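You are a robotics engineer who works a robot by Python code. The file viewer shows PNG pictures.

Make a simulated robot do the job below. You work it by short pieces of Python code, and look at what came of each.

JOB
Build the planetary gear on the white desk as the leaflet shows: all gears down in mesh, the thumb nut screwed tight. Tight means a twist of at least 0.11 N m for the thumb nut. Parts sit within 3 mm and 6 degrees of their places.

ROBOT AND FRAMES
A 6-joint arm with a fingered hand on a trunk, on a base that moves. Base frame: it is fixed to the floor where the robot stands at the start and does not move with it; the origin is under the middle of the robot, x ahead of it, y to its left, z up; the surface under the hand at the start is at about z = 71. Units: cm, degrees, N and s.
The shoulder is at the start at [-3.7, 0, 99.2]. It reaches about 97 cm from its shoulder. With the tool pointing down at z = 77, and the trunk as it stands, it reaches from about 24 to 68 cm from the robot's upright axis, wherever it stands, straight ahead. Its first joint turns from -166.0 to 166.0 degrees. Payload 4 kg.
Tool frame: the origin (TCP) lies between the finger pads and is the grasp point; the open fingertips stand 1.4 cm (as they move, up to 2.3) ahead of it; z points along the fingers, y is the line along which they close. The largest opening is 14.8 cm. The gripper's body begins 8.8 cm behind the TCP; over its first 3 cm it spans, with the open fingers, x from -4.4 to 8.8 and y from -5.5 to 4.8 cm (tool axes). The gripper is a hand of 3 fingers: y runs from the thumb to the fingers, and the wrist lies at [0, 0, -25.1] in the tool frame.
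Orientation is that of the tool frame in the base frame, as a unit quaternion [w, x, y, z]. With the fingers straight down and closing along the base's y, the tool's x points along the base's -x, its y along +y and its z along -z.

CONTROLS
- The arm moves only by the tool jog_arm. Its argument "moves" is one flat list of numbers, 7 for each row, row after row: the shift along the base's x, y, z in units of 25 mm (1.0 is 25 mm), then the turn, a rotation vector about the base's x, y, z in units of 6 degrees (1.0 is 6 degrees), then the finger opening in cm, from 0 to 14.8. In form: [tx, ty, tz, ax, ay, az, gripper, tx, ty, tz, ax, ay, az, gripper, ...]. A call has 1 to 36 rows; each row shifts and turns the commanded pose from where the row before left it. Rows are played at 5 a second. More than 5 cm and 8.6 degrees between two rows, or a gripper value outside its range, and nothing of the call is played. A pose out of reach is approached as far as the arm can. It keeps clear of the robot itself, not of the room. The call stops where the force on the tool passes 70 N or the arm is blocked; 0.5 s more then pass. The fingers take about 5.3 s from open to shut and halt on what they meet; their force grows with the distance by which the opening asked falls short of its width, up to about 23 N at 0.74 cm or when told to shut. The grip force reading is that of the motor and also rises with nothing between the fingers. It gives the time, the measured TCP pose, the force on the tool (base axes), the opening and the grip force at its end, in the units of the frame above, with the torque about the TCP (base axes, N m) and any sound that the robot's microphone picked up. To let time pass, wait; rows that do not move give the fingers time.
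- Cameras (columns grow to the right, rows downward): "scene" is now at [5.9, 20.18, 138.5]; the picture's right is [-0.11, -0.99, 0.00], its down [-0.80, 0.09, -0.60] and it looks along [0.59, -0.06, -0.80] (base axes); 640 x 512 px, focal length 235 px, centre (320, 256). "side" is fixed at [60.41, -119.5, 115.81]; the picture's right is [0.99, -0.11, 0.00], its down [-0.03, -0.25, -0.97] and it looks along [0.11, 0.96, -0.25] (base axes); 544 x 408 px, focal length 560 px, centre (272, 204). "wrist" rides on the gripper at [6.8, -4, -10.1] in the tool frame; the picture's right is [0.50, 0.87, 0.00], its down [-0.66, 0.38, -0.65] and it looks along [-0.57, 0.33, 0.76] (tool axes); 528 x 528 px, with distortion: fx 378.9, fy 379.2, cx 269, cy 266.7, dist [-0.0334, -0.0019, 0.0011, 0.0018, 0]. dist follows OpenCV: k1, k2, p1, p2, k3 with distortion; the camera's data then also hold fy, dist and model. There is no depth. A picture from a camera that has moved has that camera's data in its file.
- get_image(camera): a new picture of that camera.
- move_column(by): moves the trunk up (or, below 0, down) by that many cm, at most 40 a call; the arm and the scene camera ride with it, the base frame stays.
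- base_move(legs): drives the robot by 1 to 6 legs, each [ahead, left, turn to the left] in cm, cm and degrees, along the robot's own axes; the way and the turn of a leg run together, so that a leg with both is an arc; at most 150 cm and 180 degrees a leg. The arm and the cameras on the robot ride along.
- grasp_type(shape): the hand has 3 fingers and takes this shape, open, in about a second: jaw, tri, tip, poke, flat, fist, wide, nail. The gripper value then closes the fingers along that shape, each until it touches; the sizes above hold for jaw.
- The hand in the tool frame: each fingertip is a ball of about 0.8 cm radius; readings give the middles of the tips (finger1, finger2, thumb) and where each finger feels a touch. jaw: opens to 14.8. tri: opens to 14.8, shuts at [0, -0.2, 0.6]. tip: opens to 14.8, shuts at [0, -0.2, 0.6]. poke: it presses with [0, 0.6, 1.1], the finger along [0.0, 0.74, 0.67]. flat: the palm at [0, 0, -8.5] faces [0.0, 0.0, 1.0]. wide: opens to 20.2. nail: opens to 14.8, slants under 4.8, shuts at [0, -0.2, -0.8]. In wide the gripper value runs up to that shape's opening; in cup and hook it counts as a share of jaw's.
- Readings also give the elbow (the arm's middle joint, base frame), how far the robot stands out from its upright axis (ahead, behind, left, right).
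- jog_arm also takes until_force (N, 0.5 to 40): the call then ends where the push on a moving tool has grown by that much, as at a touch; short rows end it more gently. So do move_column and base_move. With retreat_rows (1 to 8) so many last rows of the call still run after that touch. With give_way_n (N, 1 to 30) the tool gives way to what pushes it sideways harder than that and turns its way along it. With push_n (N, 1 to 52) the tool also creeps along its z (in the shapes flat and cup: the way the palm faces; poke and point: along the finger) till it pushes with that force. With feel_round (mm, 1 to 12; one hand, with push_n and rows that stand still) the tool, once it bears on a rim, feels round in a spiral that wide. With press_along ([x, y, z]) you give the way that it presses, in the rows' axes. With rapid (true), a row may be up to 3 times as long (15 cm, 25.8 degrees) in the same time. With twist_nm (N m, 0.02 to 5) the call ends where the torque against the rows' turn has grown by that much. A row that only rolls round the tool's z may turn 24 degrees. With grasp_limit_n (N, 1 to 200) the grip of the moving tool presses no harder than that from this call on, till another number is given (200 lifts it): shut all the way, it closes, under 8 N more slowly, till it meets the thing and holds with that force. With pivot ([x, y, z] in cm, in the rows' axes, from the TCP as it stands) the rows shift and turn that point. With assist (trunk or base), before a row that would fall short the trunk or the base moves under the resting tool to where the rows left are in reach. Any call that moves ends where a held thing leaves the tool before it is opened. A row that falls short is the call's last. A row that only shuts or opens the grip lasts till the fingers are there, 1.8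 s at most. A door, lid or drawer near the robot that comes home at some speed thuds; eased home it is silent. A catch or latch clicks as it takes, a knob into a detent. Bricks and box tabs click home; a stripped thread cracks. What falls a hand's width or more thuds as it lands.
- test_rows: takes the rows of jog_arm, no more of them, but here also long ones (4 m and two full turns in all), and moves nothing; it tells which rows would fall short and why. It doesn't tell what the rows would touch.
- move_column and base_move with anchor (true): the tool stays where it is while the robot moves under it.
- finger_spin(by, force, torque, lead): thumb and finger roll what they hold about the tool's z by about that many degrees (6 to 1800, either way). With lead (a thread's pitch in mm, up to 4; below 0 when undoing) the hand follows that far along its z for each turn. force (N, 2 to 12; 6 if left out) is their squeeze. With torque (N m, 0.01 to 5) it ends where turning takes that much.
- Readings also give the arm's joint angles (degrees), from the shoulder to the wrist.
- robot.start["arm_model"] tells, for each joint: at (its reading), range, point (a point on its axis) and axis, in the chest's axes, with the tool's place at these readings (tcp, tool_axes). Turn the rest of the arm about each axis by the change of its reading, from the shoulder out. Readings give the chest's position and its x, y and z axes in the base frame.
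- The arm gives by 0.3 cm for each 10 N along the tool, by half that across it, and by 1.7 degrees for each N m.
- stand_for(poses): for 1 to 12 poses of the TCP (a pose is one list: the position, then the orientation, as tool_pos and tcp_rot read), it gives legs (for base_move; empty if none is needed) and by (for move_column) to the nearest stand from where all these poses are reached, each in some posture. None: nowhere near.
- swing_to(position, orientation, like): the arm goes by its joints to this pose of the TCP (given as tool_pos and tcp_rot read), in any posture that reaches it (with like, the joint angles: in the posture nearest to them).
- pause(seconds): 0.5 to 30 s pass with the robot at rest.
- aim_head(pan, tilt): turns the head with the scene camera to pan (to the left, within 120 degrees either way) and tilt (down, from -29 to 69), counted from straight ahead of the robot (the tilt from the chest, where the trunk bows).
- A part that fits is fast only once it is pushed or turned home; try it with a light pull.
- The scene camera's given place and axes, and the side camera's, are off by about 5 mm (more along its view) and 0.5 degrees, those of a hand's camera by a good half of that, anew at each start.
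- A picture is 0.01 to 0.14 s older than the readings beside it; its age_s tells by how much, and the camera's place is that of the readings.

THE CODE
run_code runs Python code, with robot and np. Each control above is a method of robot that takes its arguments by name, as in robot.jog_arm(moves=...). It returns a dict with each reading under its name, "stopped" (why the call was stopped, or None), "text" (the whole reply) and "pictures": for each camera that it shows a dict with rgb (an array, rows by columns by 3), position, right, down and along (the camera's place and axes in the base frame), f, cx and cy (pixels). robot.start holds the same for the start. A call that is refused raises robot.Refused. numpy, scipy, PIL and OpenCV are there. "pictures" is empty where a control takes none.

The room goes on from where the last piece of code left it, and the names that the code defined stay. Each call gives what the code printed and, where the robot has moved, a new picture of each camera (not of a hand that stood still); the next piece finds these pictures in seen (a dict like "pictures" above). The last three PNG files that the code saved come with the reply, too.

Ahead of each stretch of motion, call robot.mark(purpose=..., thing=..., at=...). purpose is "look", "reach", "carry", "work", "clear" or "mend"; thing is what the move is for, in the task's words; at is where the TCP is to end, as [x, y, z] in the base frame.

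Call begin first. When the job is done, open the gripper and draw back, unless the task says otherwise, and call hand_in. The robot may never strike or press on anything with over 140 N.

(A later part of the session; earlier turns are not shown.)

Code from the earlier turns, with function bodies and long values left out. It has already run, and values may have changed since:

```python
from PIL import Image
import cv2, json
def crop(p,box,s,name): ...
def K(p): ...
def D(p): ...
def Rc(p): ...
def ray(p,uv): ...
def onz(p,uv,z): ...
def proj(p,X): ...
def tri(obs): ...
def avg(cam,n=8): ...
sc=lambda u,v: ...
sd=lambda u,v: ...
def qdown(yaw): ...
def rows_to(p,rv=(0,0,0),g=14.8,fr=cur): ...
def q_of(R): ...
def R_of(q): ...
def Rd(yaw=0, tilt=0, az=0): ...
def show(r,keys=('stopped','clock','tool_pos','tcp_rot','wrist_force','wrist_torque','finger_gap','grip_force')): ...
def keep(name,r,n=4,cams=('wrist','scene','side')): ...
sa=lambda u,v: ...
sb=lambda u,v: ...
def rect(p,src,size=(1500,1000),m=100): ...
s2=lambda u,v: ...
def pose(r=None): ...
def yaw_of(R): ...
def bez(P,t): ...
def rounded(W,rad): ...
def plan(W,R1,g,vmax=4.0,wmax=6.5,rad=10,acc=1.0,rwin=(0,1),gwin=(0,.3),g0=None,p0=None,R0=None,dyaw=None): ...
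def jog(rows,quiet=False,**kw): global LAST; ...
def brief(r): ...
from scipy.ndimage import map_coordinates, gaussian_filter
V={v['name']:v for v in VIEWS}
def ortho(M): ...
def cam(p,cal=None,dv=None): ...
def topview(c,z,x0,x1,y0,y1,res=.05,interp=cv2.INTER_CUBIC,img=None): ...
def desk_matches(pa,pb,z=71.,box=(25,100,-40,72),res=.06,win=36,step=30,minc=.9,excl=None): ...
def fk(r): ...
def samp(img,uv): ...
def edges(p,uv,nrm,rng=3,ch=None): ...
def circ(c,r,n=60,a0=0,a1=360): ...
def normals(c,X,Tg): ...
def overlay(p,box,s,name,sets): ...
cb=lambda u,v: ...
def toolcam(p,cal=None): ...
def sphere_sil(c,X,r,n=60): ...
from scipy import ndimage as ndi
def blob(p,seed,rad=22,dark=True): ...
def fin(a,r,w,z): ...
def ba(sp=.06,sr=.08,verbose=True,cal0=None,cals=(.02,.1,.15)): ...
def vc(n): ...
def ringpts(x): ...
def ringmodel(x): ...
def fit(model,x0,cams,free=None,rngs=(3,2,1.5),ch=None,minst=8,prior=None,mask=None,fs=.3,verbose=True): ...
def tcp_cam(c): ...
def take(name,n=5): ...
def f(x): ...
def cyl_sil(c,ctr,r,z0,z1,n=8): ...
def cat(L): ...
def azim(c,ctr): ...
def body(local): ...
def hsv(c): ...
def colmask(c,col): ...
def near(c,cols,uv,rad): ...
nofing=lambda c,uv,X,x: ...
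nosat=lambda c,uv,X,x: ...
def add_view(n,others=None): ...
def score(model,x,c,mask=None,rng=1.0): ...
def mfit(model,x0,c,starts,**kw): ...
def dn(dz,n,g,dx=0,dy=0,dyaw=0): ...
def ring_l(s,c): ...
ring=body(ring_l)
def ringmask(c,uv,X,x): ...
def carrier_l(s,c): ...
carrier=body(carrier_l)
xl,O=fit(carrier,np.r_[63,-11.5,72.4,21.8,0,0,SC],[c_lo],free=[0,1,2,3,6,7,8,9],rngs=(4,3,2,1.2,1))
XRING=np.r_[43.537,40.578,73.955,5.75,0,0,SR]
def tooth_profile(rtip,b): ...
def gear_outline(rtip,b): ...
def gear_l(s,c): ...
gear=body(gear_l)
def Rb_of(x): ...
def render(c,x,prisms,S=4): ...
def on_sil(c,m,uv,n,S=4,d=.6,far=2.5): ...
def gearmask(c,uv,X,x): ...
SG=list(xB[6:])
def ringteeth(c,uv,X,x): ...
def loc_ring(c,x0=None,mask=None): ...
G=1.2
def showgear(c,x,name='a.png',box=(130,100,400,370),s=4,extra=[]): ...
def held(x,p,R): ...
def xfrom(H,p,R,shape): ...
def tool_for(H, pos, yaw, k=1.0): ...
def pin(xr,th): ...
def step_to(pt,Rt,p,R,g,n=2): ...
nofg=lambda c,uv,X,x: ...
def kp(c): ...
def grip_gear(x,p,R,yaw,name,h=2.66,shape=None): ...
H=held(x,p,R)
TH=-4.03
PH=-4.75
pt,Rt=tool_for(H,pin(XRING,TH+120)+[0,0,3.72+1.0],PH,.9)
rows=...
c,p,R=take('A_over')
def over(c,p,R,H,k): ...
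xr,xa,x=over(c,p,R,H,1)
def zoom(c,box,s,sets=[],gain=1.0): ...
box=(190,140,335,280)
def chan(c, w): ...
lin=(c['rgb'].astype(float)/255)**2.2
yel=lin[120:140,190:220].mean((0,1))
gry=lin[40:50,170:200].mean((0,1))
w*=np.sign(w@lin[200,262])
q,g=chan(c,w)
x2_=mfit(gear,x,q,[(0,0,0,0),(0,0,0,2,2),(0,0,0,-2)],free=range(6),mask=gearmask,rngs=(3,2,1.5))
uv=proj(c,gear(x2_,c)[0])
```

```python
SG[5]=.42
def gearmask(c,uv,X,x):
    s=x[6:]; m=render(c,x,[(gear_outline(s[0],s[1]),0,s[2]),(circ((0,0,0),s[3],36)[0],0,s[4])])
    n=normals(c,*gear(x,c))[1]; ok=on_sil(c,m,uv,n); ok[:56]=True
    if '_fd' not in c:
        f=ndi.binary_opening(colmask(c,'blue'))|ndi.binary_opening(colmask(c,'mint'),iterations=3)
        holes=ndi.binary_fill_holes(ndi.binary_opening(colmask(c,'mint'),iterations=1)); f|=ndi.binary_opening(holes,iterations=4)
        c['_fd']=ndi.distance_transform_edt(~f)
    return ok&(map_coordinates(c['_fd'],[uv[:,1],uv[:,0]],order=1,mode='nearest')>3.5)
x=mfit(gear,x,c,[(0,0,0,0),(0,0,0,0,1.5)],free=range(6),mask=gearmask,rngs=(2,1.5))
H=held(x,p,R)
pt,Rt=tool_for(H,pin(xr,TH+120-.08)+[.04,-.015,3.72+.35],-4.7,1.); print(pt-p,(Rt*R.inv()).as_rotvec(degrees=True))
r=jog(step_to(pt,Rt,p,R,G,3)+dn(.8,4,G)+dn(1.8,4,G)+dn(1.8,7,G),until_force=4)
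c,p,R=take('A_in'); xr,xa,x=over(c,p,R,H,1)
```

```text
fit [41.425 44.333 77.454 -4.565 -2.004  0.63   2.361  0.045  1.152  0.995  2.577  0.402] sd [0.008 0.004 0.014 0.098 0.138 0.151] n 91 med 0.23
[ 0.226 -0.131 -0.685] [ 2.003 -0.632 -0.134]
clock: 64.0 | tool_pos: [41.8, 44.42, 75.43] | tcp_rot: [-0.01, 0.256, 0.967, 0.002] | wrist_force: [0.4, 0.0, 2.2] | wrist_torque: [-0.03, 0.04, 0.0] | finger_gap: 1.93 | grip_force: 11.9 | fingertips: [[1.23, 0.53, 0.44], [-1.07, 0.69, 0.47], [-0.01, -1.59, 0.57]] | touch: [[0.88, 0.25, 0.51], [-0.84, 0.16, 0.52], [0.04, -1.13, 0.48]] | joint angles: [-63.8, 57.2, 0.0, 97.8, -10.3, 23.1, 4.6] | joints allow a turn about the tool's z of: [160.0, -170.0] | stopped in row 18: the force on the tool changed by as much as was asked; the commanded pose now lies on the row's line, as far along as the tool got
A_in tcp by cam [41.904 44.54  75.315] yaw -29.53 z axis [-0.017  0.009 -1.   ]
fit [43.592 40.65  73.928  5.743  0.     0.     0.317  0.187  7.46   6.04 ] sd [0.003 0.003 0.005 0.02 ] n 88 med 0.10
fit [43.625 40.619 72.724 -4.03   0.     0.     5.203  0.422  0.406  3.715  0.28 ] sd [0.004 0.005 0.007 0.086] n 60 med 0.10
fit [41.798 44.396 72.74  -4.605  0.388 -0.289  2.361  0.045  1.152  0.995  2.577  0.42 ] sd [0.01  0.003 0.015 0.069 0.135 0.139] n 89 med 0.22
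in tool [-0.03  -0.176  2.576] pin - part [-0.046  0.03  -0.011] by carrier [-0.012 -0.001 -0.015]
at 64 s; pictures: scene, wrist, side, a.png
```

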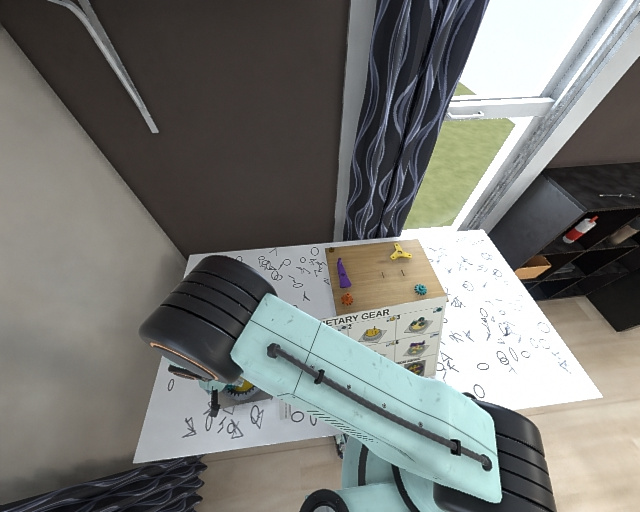

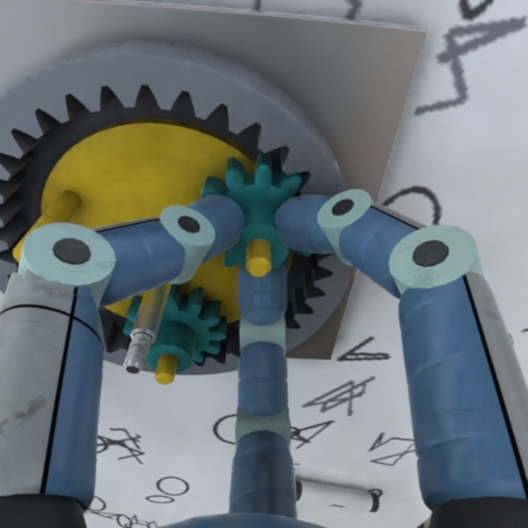

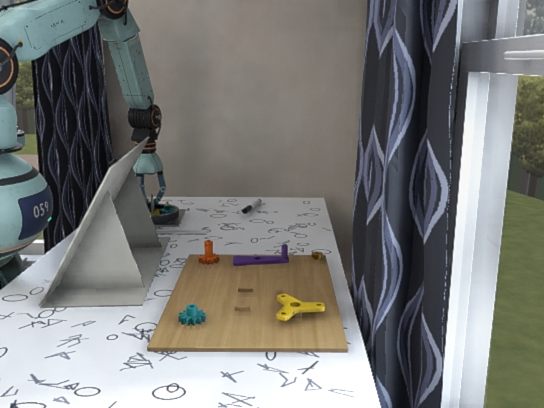

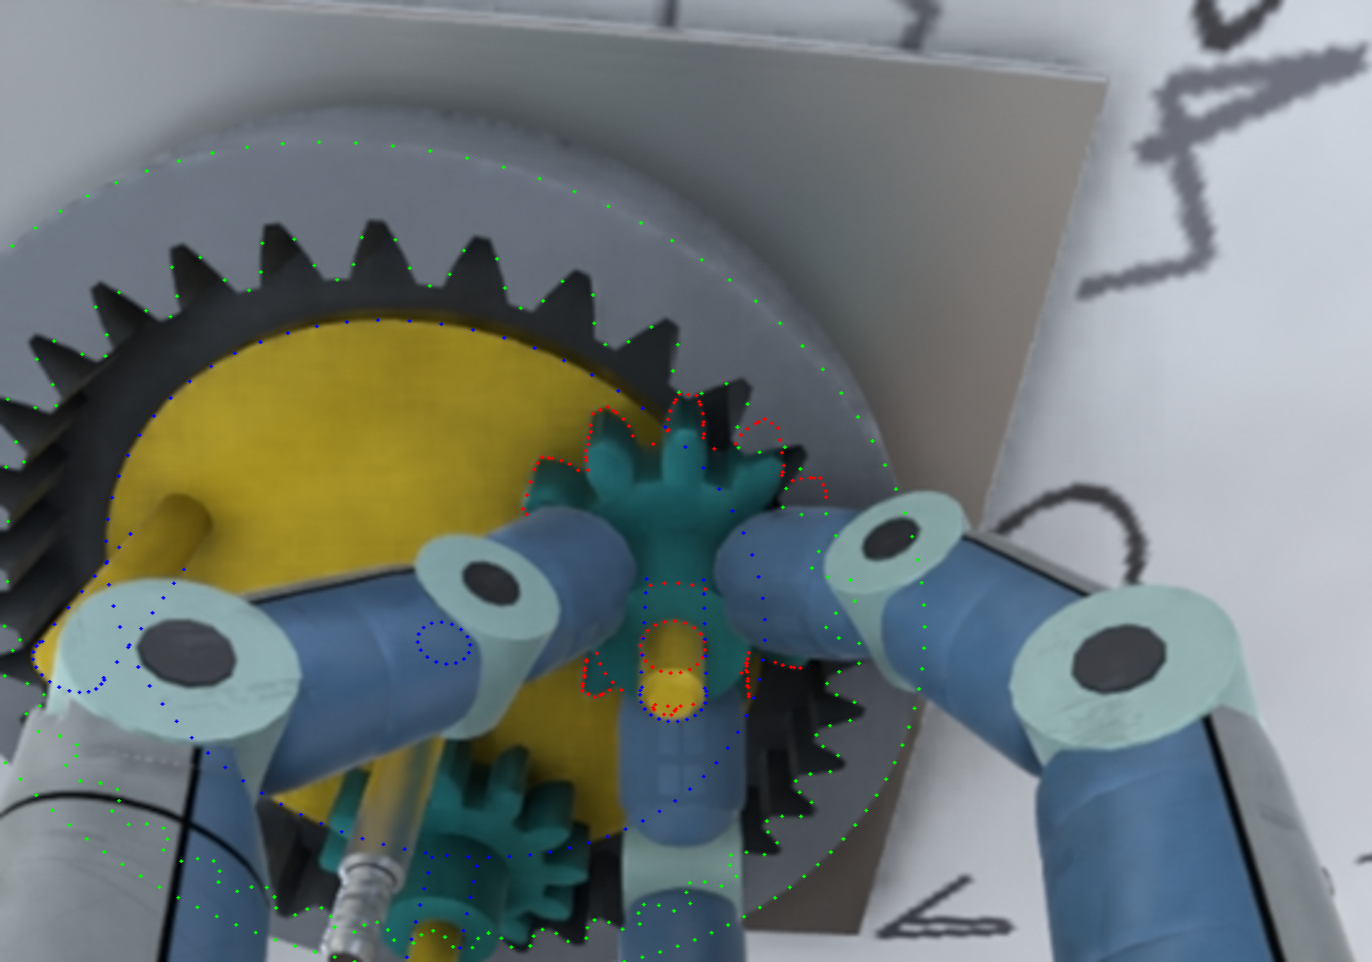

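```python
robot.mark(purpose='clear',thing='second planet gear',at=[41.85,44.5,83])
rows,Pn=plan([p+[0,0,7.7]],Rd(yaw_of(R)),3.4,vmax=3,acc=.7,p0=p,R0=R)
r=jog(np.vstack([[0,0,0,0,0,0,3.4],rows]))
c,p,R=take('A_rel'); crop(c,(0,0,528,300),2,'b.png')
robot.mark(purpose='reach',thing='third planet gear',at=[56.6,-28.65,74.6])
rows,Pn=plan([(66,39,86),(56.6,-28.65,84),(56.6,-28.65,76.8)],Rd(-32),3.5,vmax=4.2,acc=.9,rad=[18,6],p0=p,R0=R)
t=robot.test_rows(moves=list(rows.ravel()))['text']; print(len(rows),t); assert t.startswith('every')
r=jog(rows); c,p,R=take('C_pre')
def find_bore(c,guess,rad=25):
    u,v=proj(c,guess); g=cv2.GaussianBlur(c['rgb'].astype(np.float32).sum(2),(0,0),4)-cv2.GaussianBlur(c['rgb'].astype(np.float32).sum(2),(0,0),10)
    u0,v0=int(u-rad),int(v-rad); w=g[v0:v0+2*rad,u0:u0+2*rad]; k=np.unravel_index(w.argmin(),w.shape); return onz(c,(u0+k[1],v0+k[0]+1.5),guess[2])
b=find_bore(c,np.array([56.6,-28.65,74.53])); print(b)
x=mfit(gear,np.r_[b[:2],71.95,0,0,0,SG],c,[(0,0,0,d) for d in range(0,30,5)],free=range(4),mask=gearmask,rngs=(5,4,3,2,1.5))
showgear(c,x,box=(130,60,400,330))
```

```text
clock: 66.6 | tool_pos: [41.75, 44.22, 83.14] | tcp_rot: [0.0, 0.256, 0.967, 0.0] | wrist_force: [0.0, -0.1, 0.8] | wrist_torque: [0.0, 0.0, 0.02] | finger_gap: 3.42 | grip_force: 0.2 | fingertips: [[2.26, 1.23, 0.63], [-2.21, 1.23, 0.54], [-0.02, -2.47, 0.63]] | joint angles: [-65.2, 47.1, 0.0, 101.9, -10.7, 29.0, 5.8] | joints allow a turn about the tool's z of: [160.0, -180.0]
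A_rel tcp by cam [41.806 44.389 83.084] yaw -29.62 z axis [ 0.001 -0.    -1.   ]
27 every row is in reach
fingertips at the last pose, as now bent (base frame): [[55.4, -26.4, 76.1], [59.1, -28.8, 76.2], [55.3, -30.7, 76.2]]
clock: 72.5 | tool_pos: [56.73, -28.68, 76.67] | tcp_rot: [0.001, 0.275, 0.961, 0.001] | wrist_force: [-0.5, -0.1, 0.2] | wrist_torque: [0.01, 0.02, -0.04] | finger_gap: 3.43 | grip_force: 0.1 | fingertips: [[2.26, 1.23, 0.63], [-2.21, 1.23, 0.54], [-0.02, -2.47, 0.63]] | joint angles: [26.8, 53.2, 0.0, 97.1, 6.7, 24.6, -99.1] | joints allow a turn about the tool's z of: [270.0, -70.0]
C_pre tcp by cam [ 56.72  -28.651  76.802] yaw -31.93 z axis [ 0.005  0.002 -1.   ]
[ 56.531 -28.74   74.53 ]
fit [ 56.476 -28.708  72.054  10.106   0.      0.      2.361   0.045   1.152   0.995   2.577   0.42 ] sd [0.007 0.002 0.012 0.052] n 195 med 0.22
at 72 s; pictures: scene, wrist, side, b.png, a.png
```

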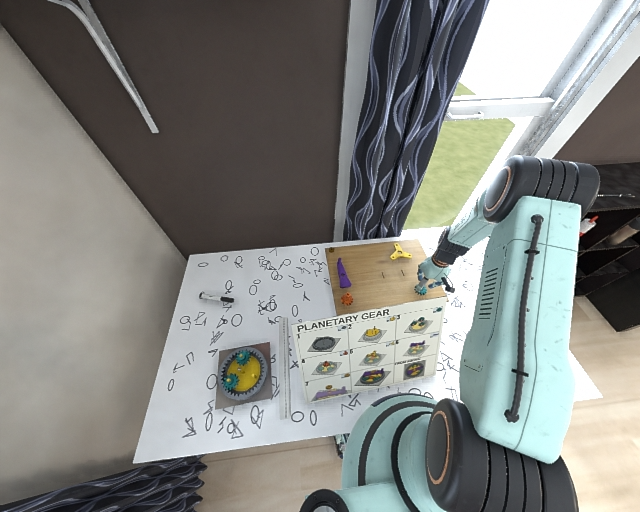

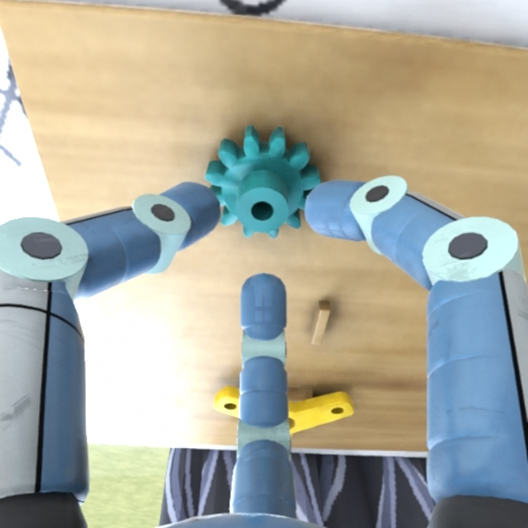

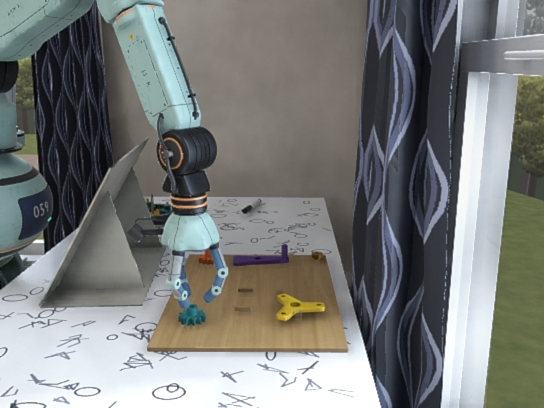

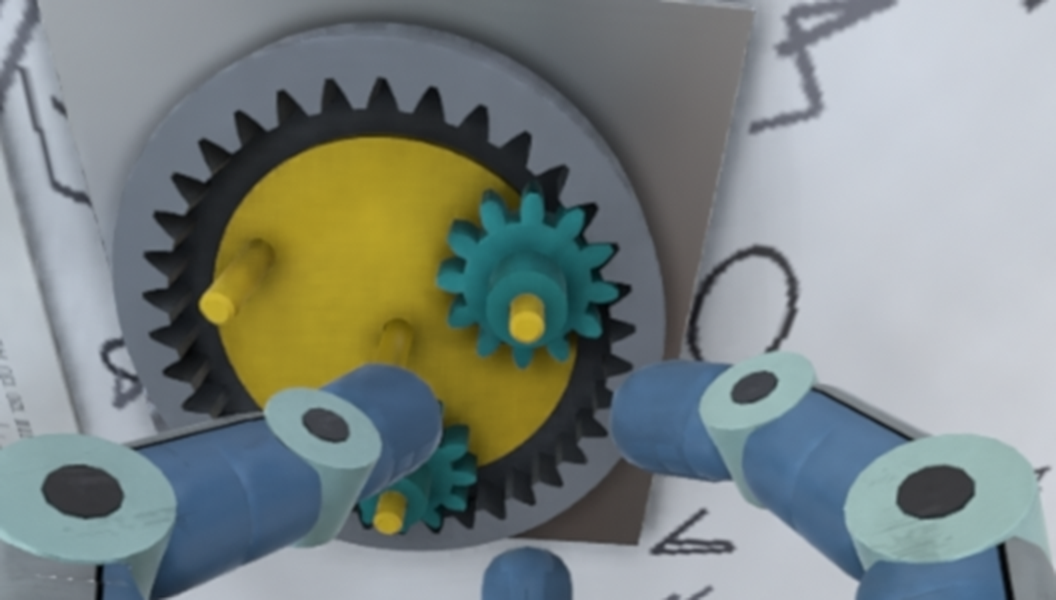

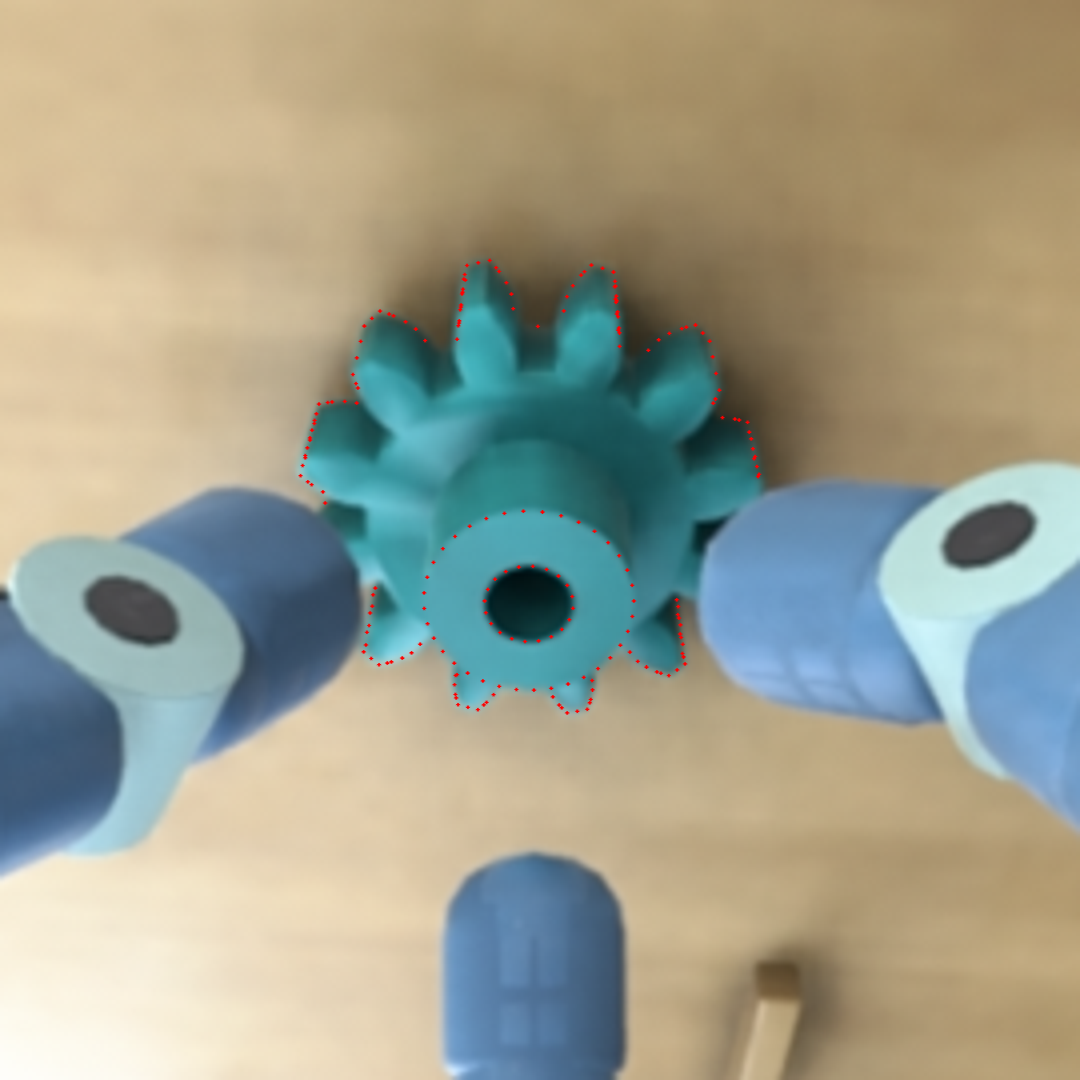

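```python
c,p,R,x=grip_gear(x,p,R,-30,'C_grip')
```

```text
clock: 75.3 | tool_pos: [56.36, -28.53, 74.7] | tcp_rot: [0.001, 0.26, 0.966, 0.0] | wrist_force: [-0.1, 0.1, 0.0] | mean force: [0.01, 0.14, 0.14] | wrist_torque: [0.03, -0.02, 0.03] | finger_gap: 1.76 | grip_force: 11.8 | fingertips: [[1.32, 0.84, 0.57], [-1.32, 0.68, 0.43], [0.05, -1.38, 0.56]] | touch: [[0.9, 0.48, 0.49], [-0.8, 0.65, 0.48], [0.2, -0.93, 0.5]] | joint angles: [26.6, 55.7, 0.0, 96.3, 6.4, 22.8, -100.5] | joints allow a turn about the tool's z of: [270.0, -70.0]
C_grip tcp by cam [ 56.349 -28.522  74.727] yaw -30.17 z axis [ 0.001 -0.003 -1.   ]
fit [ 56.317 -28.485  72.134   8.266  -1.497   0.354   2.361   0.045   1.152   0.995   2.577   0.42 ] sd [0.007 0.003 0.014 0.086 0.109 0.156] n 106 med 0.16
in tool [0.053 0.021 2.594]
at 75 s; pictures: scene, wrist, side, a.png
```

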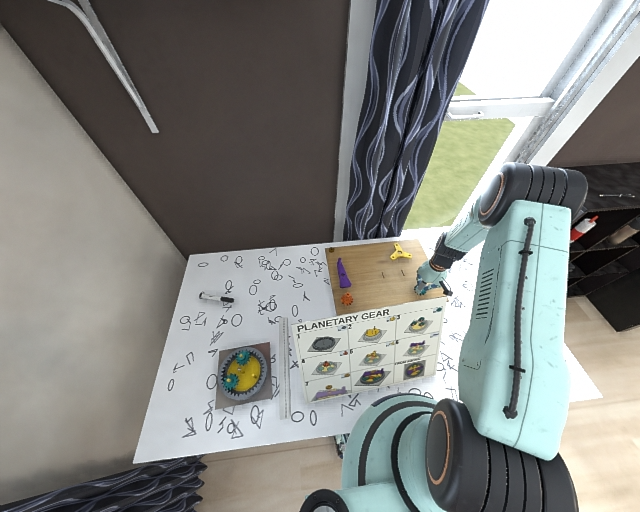

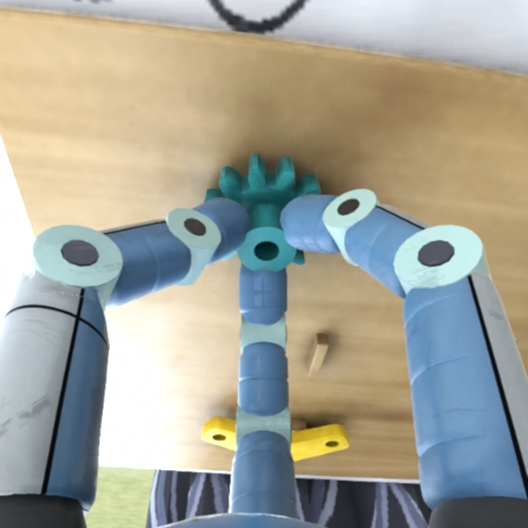

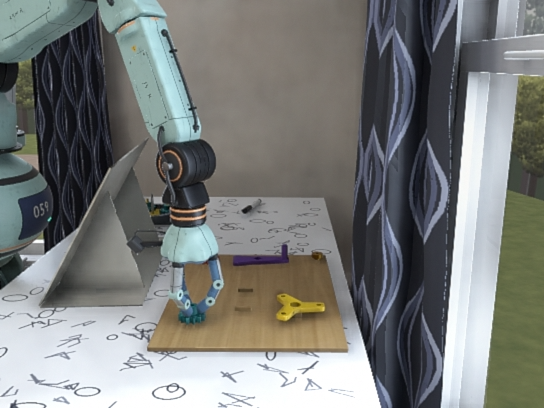

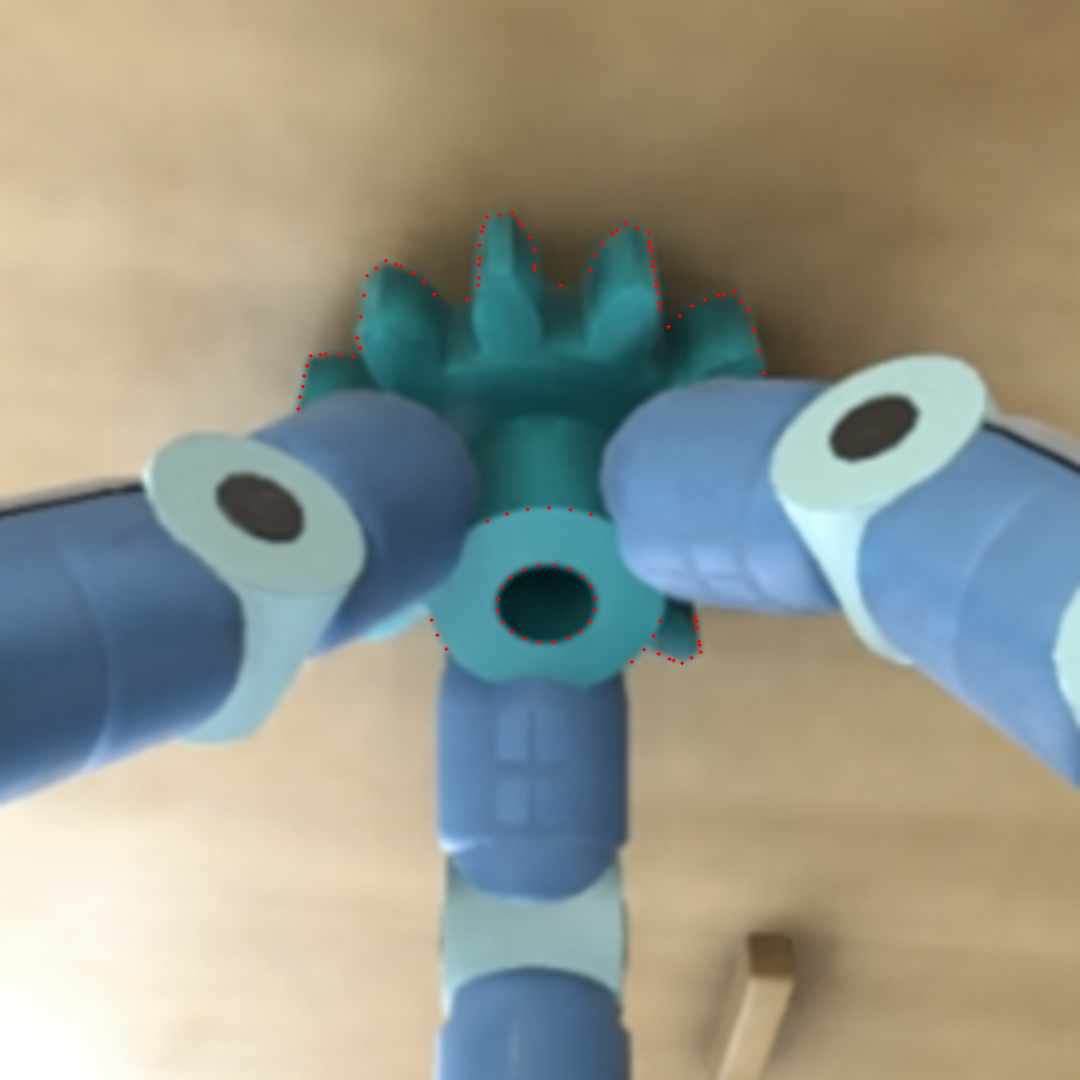

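```python
H=held(x,p,R)
pt,Rt=tool_for(H,pin(XRING,TH+240)+[.08,0,3.72+1.0],PH,.6)
robot.mark(purpose='carry',thing='third planet gear',at=list(pt-[0,0,4.72]))
rows,Pn=plan([(p[0]+.8,p[1],85),(66,38.5,86),(pt[0],pt[1],85.5),pt],Rt,G,vmax=4,acc=.7,rad=[4.5,16,3],p0=p,R0=R,rwin=(.1,.9))
print(len(rows),pt,yaw_of(Rt))
r=jog(rows); c,p,R=take('C_over')
xr,xa,x=over(c,p,R,H,2)
```

```text
31 [41.272 37.013 80.068] -43.191930200099804
clock: 81.8 | tool_pos: [41.24, 36.94, 79.97] | tcp_rot: [-0.001, 0.364, 0.931, 0.007] | wrist_force: [0.3, 0.2, -0.3] | wrist_torque: [0.0, -0.02, -0.02] | finger_gap: 1.63 | grip_force: 12.3 | fingertips: [[1.32, 0.84, 0.57], [-1.15, 0.66, 0.53], [0.05, -1.38, 0.56]] | touch: [[0.91, 0.6, 0.49], [-0.7, 0.6, 0.55], [0.18, -1.0, 0.53]] | joint angles: [-60.0, 45.8, 0.0, 114.8, -16.5, 16.4, 20.1] | joints allow a turn about the tool's z of: [150.0, -190.0]
C_over tcp by cam [41.331 36.996 79.961] yaw -42.61 z axis [ 0.003  0.014 -1.   ]
fit [43.6   40.563 73.878  5.759  0.     0.     0.317  0.187  7.46   6.04 ] sd [0.004 0.003 0.009 0.024] n 86 med 0.08
fit [43.625 40.524 72.671 -3.808  0.     0.     5.203  0.422  0.406  3.715  0.28 ] sd [0.005 0.005 0.01  0.077] n 55 med 0.10
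fit [41.357 37.143 77.383 -4.097  0.81  -1.159  2.361  0.045  1.152  0.995  2.577  0.42 ] sd [0.008 0.005 0.012 0.109 0.133 0.122] n 103 med 0.14
in tool [0.062 0.094 2.58 ] pin - part [-0.108 -0.061 -4.705] by carrier [-0.07  -0.109 -4.711]
at 82 s; pictures: scene, wrist, side, a.png
```

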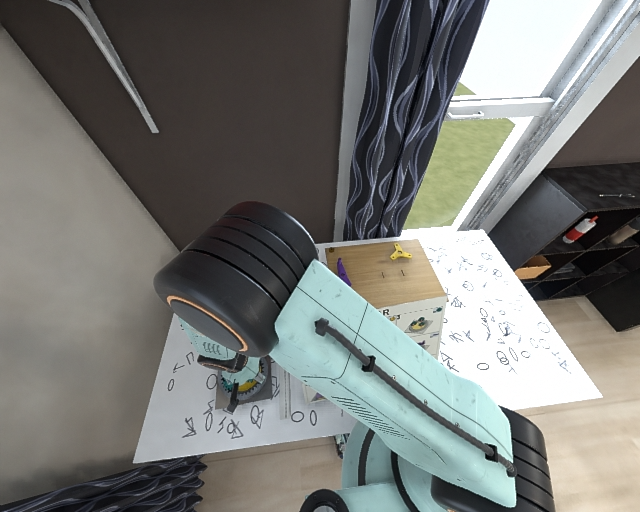

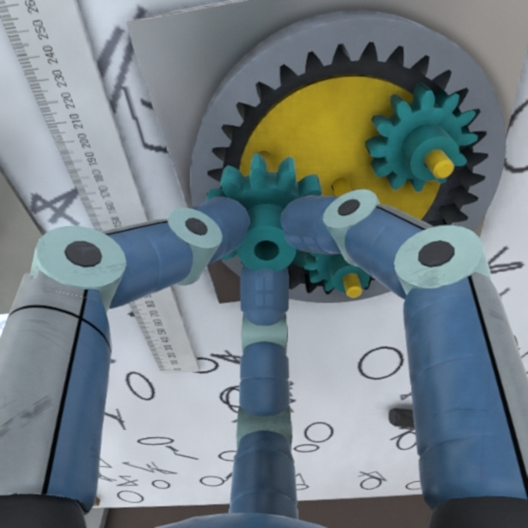

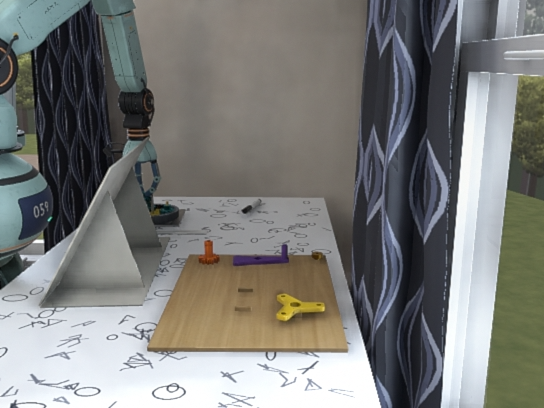

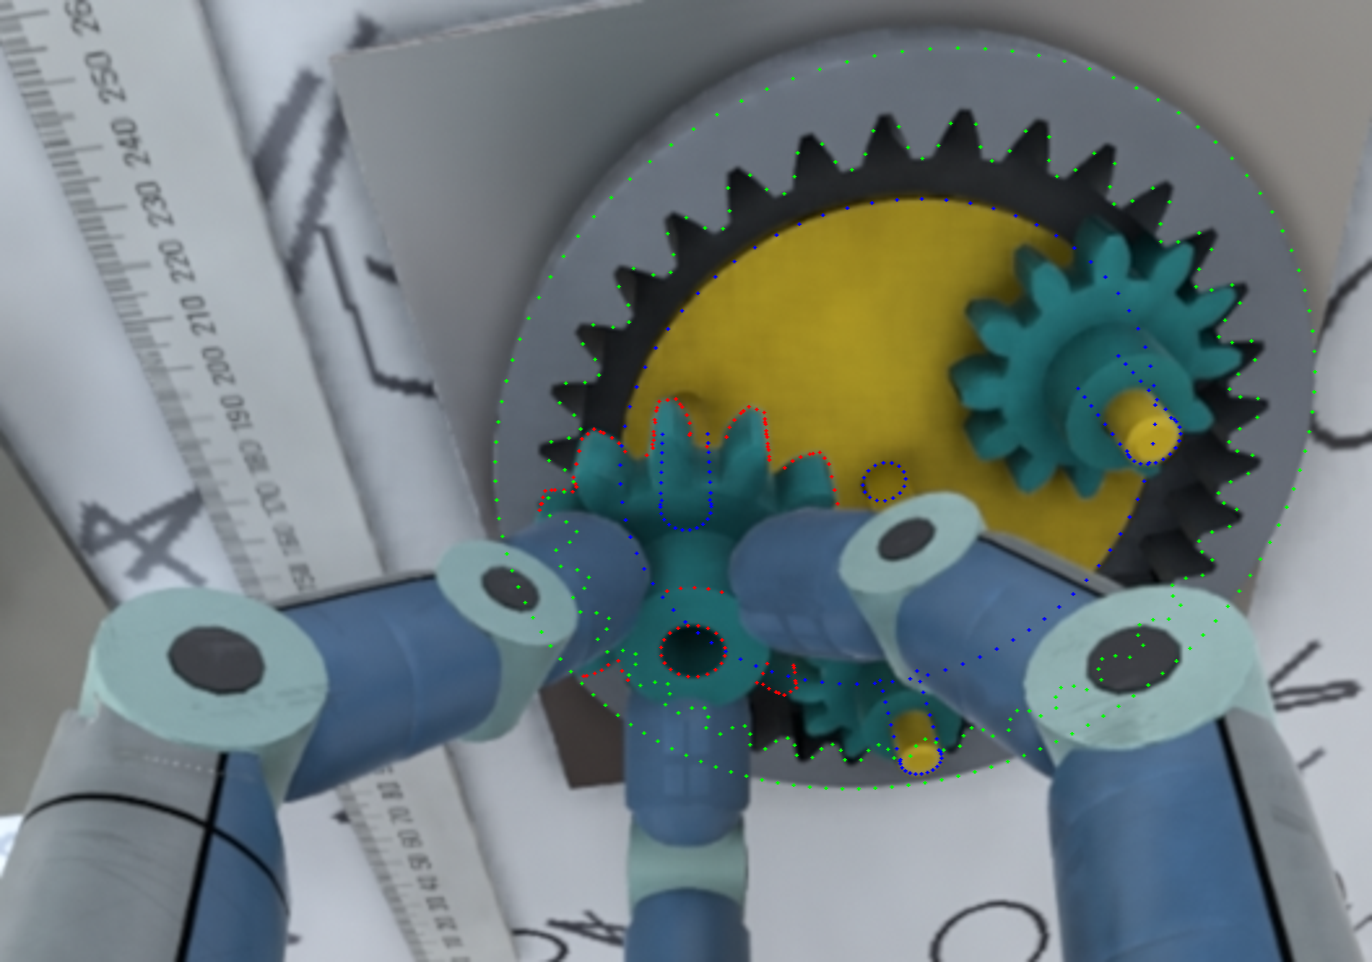

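```python
H=held(x,p,R)
pt,Rt=tool_for(H,pin(xr,TH+240+.08)+[.04,-.03,3.72+.35],-4.8,1.); print(pt-p,(Rt*R.inv()).as_rotvec(degrees=True))
r=jog(step_to(pt,Rt,p,R,G,3)+dn(.8,4,G)+dn(1.8,4,G)+dn(1.8,7,G),until_force=4)
c,p,R=take('C_in'); xr,xa,x=over(c,p,R,H,2)
```

```text
[-0.012 -0.058 -0.633] [-0.803  1.164 -0.703]
clock: 85.2 | tool_pos: [41.35, 36.99, 76.56] | tcp_rot: [-0.007, 0.371, 0.929, -0.001] | wrist_force: [0.4, -0.4, -0.6] | wrist_torque: [-0.05, 0.01, -0.01] | finger_gap: 1.82 | grip_force: 12.5 | fingertips: [[1.32, 0.84, 0.57], [-1.18, 0.8, 0.47], [0.05, -1.38, 0.56]] | touch: [[0.85, 0.52, 0.52], [-0.68, 0.68, 0.5], [0.25, -0.93, 0.41]] | joint angles: [-59.3, 51.2, 0.0, 111.9, -16.3, 15.0, 20.4] | joints allow a turn about the tool's z of: [150.0, -190.0] | stopped in row 14: the force on the tool changed by as much as was asked; the commanded pose now lies on the row's line, as far along as the tool got
C_in tcp by cam [41.36  37.012 76.349] yaw -43.47 z axis [-0.015  0.003 -1.   ]
fit [43.535 40.612 73.849  5.788  0.     0.     0.317  0.187  7.46   6.04 ] sd [0.004 0.003 0.006 0.019] n 86 med 0.08
fit [43.576 40.648 72.631 -2.527  0.     0.     5.203  0.422  0.406  3.715  0.28 ] sd [0.005 0.005 0.009 0.073] n 48 med 0.14
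fit [41.278 37.061 73.826 -3.38  -2.018  0.997  2.361  0.045  1.152  0.995  2.577  0.42 ] sd [0.007 0.004 0.014 0.088 0.12  0.144] n 105 med 0.16
in tool [ 0.06  -0.001  2.524] pin - part [-0.093  0.07  -1.178] by carrier [ 0.04   0.045 -1.195]
at 85 s; pictures: scene, wrist, side, a.png
```

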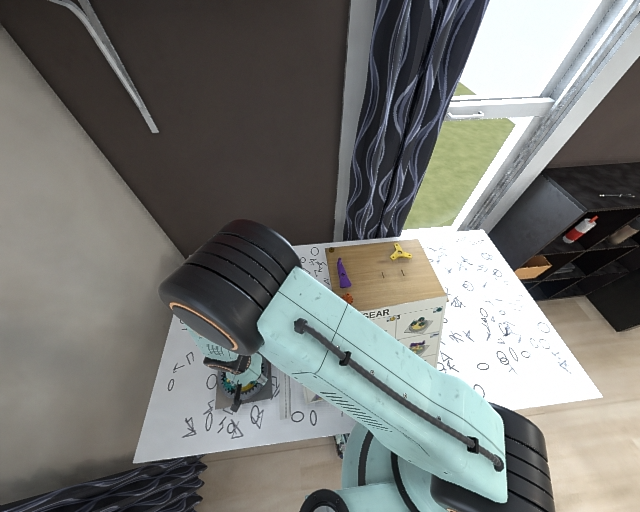

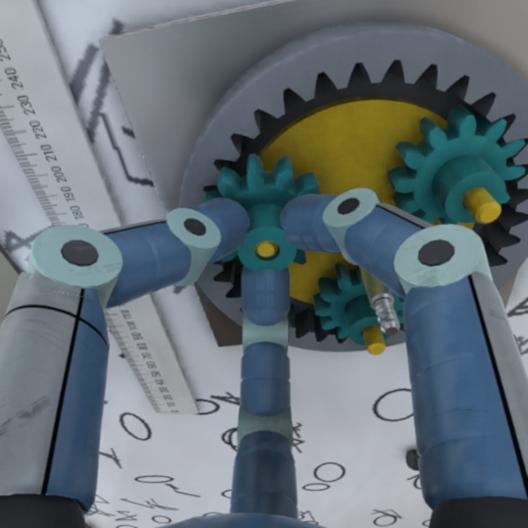

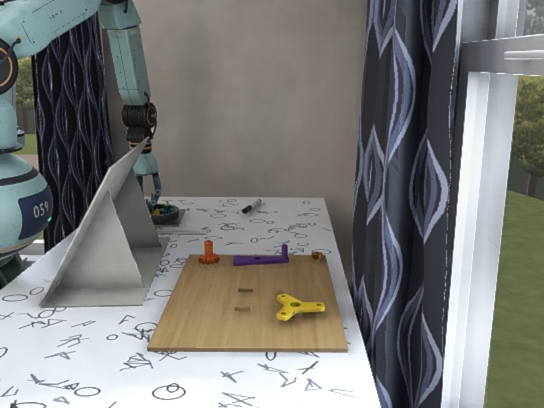

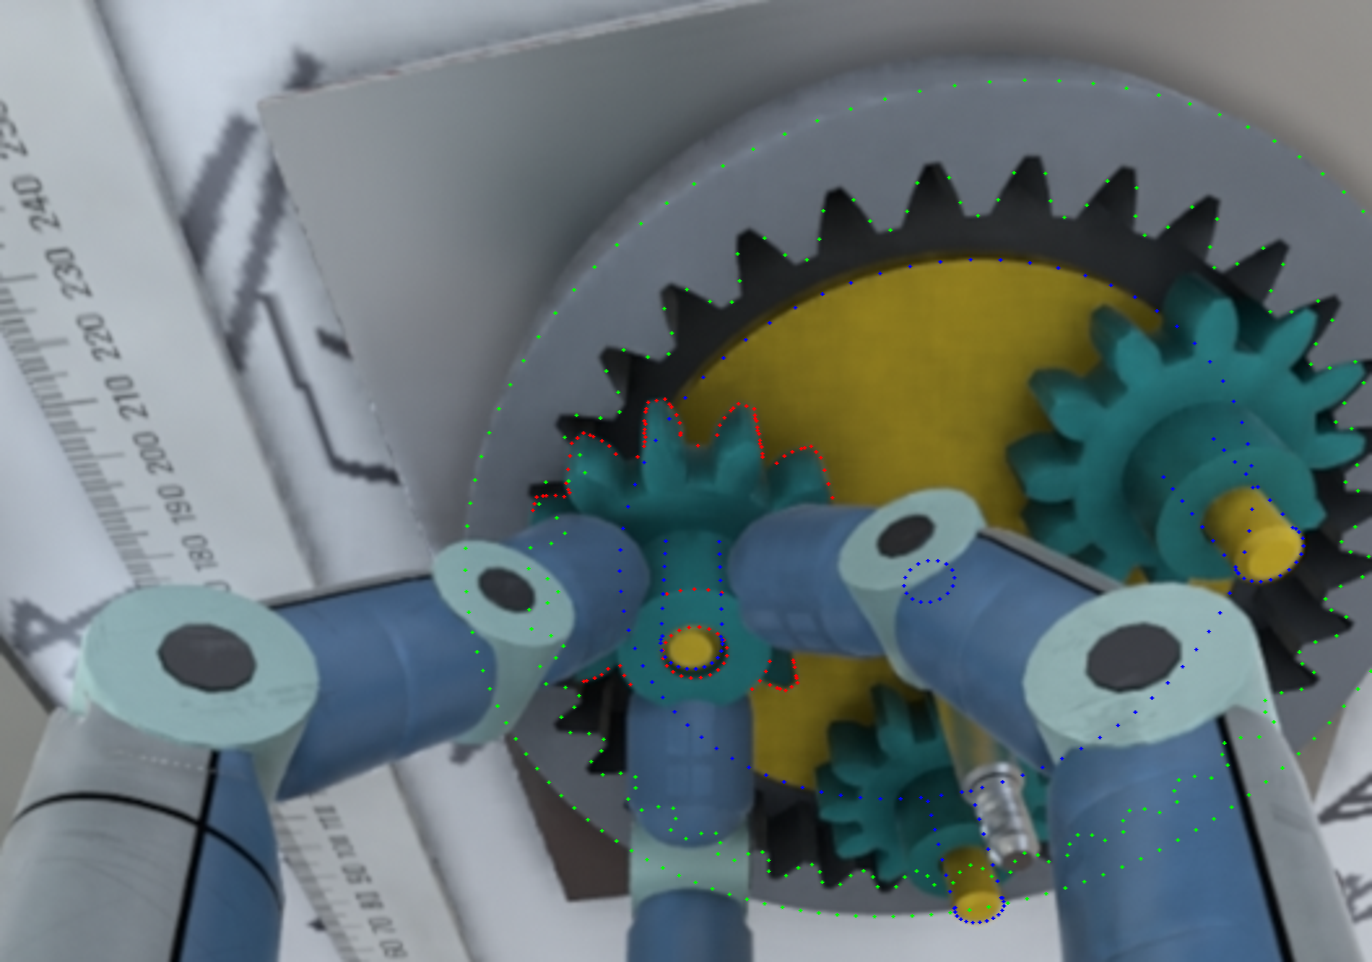

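```python
robot.mark(purpose='work',thing='third planet gear',at=[41.35,37.0,75.3])
H=held(x,p,R)
jog(dn(-.08,1,G,dyaw=-1.2)+dn(0,2,G,dyaw=-2.6),quiet=True)
c,p,R=take('C_turn'); TH=-2.6; xr,xa,x=over(c,p,R,H,2)
print('wanted phase',3*(xr[3]-10)-2*xa[3],'is',x[3])
```

```text
C_turn tcp by cam [41.283 37.023 76.478] yaw -47.24 z axis [-0.015  0.004 -1.   ]
fit [43.482 40.663 73.959  5.45   0.     0.     0.317  0.187  7.46   6.04 ] sd [0.004 0.003 0.006 0.02 ] n 83 med 0.10
fit [43.509 40.65  72.737 -2.73   0.     0.     5.203  0.422  0.406  3.715  0.28 ] sd [0.004 0.004 0.008 0.071] n 55 med 0.16
fit [41.202 37.157 73.988 -8.432  0.727  0.695  2.361  0.045  1.152  0.995  2.577  0.42 ] sd [0.007 0.004 0.013 0.091 0.124 0.152] n 96 med 0.17
in tool [0.12  0.052 2.491] pin - part [ 0.017 -0.032 -1.229] by carrier [ 0.036 -0.04  -1.251]
wanted phase -8.188890306925444 is -8.432145111097968
at 86 s; pictures: scene, wrist, side, a.png
```

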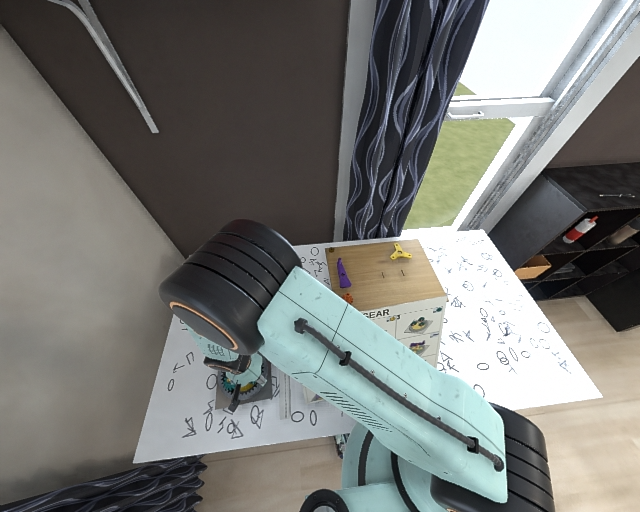

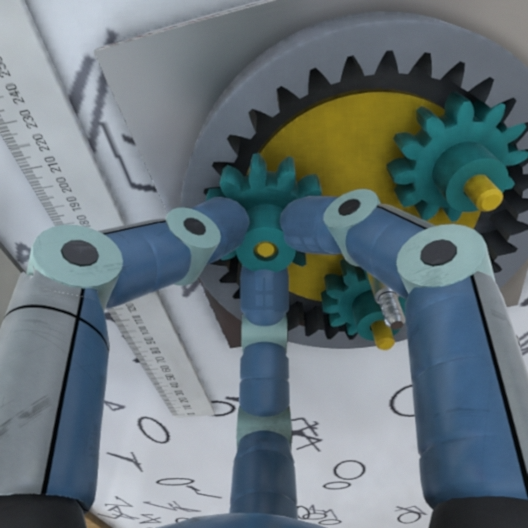

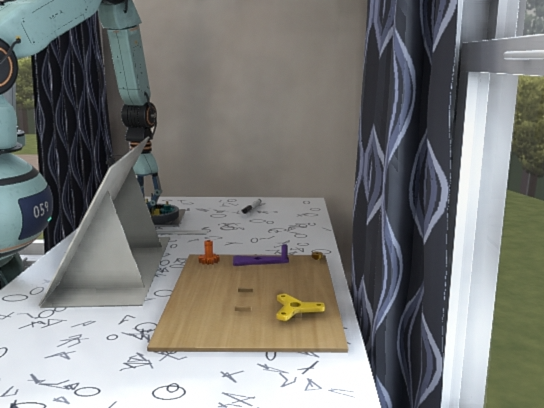

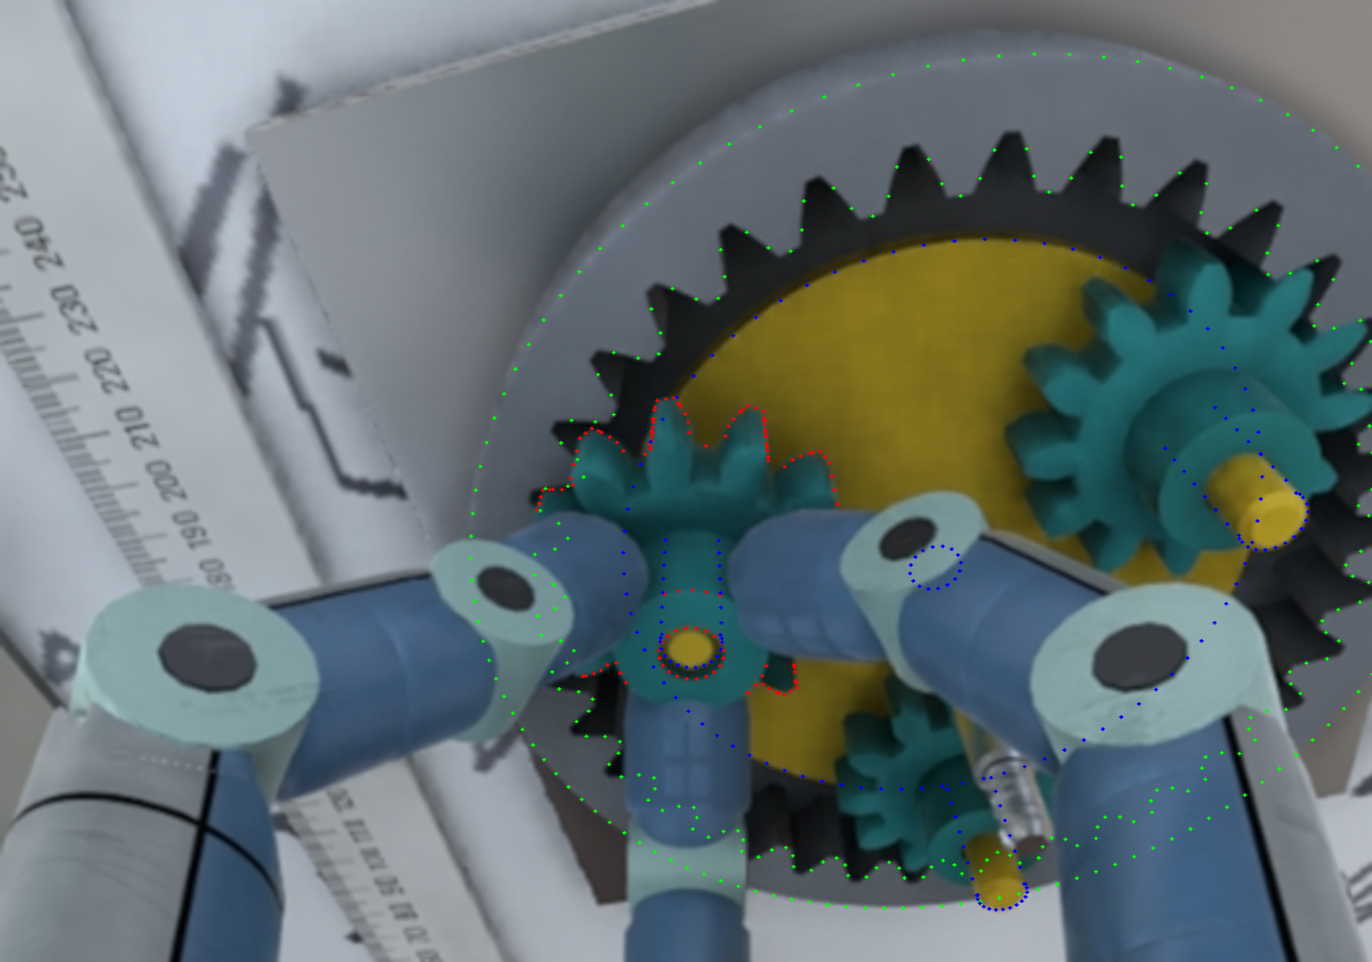

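```python
H=held(x,p,R)
r=jog(dn(1.45,7,G),until_force=4)
c,p,R=take('C_in2'); xr,xa,x=over(c,p,R,H,2)
print('wanted phase',3*(xr[3]-10)-2*xa[3],'is',x[3])
```

```text
clock: 88.2 | tool_pos: [41.29, 36.79, 75.29] | tcp_rot: [-0.007, 0.401, 0.916, -0.001] | wrist_force: [-0.6, 0.5, 1.6] | wrist_torque: [-0.02, -0.02, -0.01] | finger_gap: 1.78 | grip_force: 12.0 | fingertips: [[1.29, 0.72, 0.44], [-1.19, 0.63, 0.36], [0.04, -1.48, 0.54]] | touch: [[0.88, 0.51, 0.43], [-0.65, 0.63, 0.38], [0.21, -0.85, 0.5]] | joint angles: [-59.1, 52.8, 0.0, 111.2, -17.4, 14.0, 25.0] | joints allow a turn about the tool's z of: [150.0, -200.0] | stopped in row 7: the force on the tool changed by as much as was asked; the commanded pose now lies on the row's line, as far along as the tool got
C_in2 tcp by cam [41.302 36.826 75.396] yaw -47.21 z axis [-0.014  0.003 -1.   ]
fit [43.446 40.5   74.048  5.753  0.     0.     0.317  0.187  7.46   6.04 ] sd [0.003 0.003 0.005 0.021] n 78 med 0.07
fit [43.479 40.476 72.836 -1.651  0.     0.     5.203  0.422  0.406  3.715  0.28 ] sd [0.004 0.004 0.007 0.068] n 55 med 0.12
fit [41.27  36.934 72.878 -8.513  0.077 -0.396  2.361  0.045  1.152  0.995  2.577  0.42 ] sd [0.01  0.004 0.017 0.1   0.144 0.134] n 92 med 0.23
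in tool [0.07  0.071 2.518] pin - part [-0.088  0.028 -0.03 ] by carrier [ 0.004 -0.032 -0.042]
wanted phase -9.440230267949277 is -8.513382907704685
at 88 s; pictures: scene, wrist, side, a.png
```

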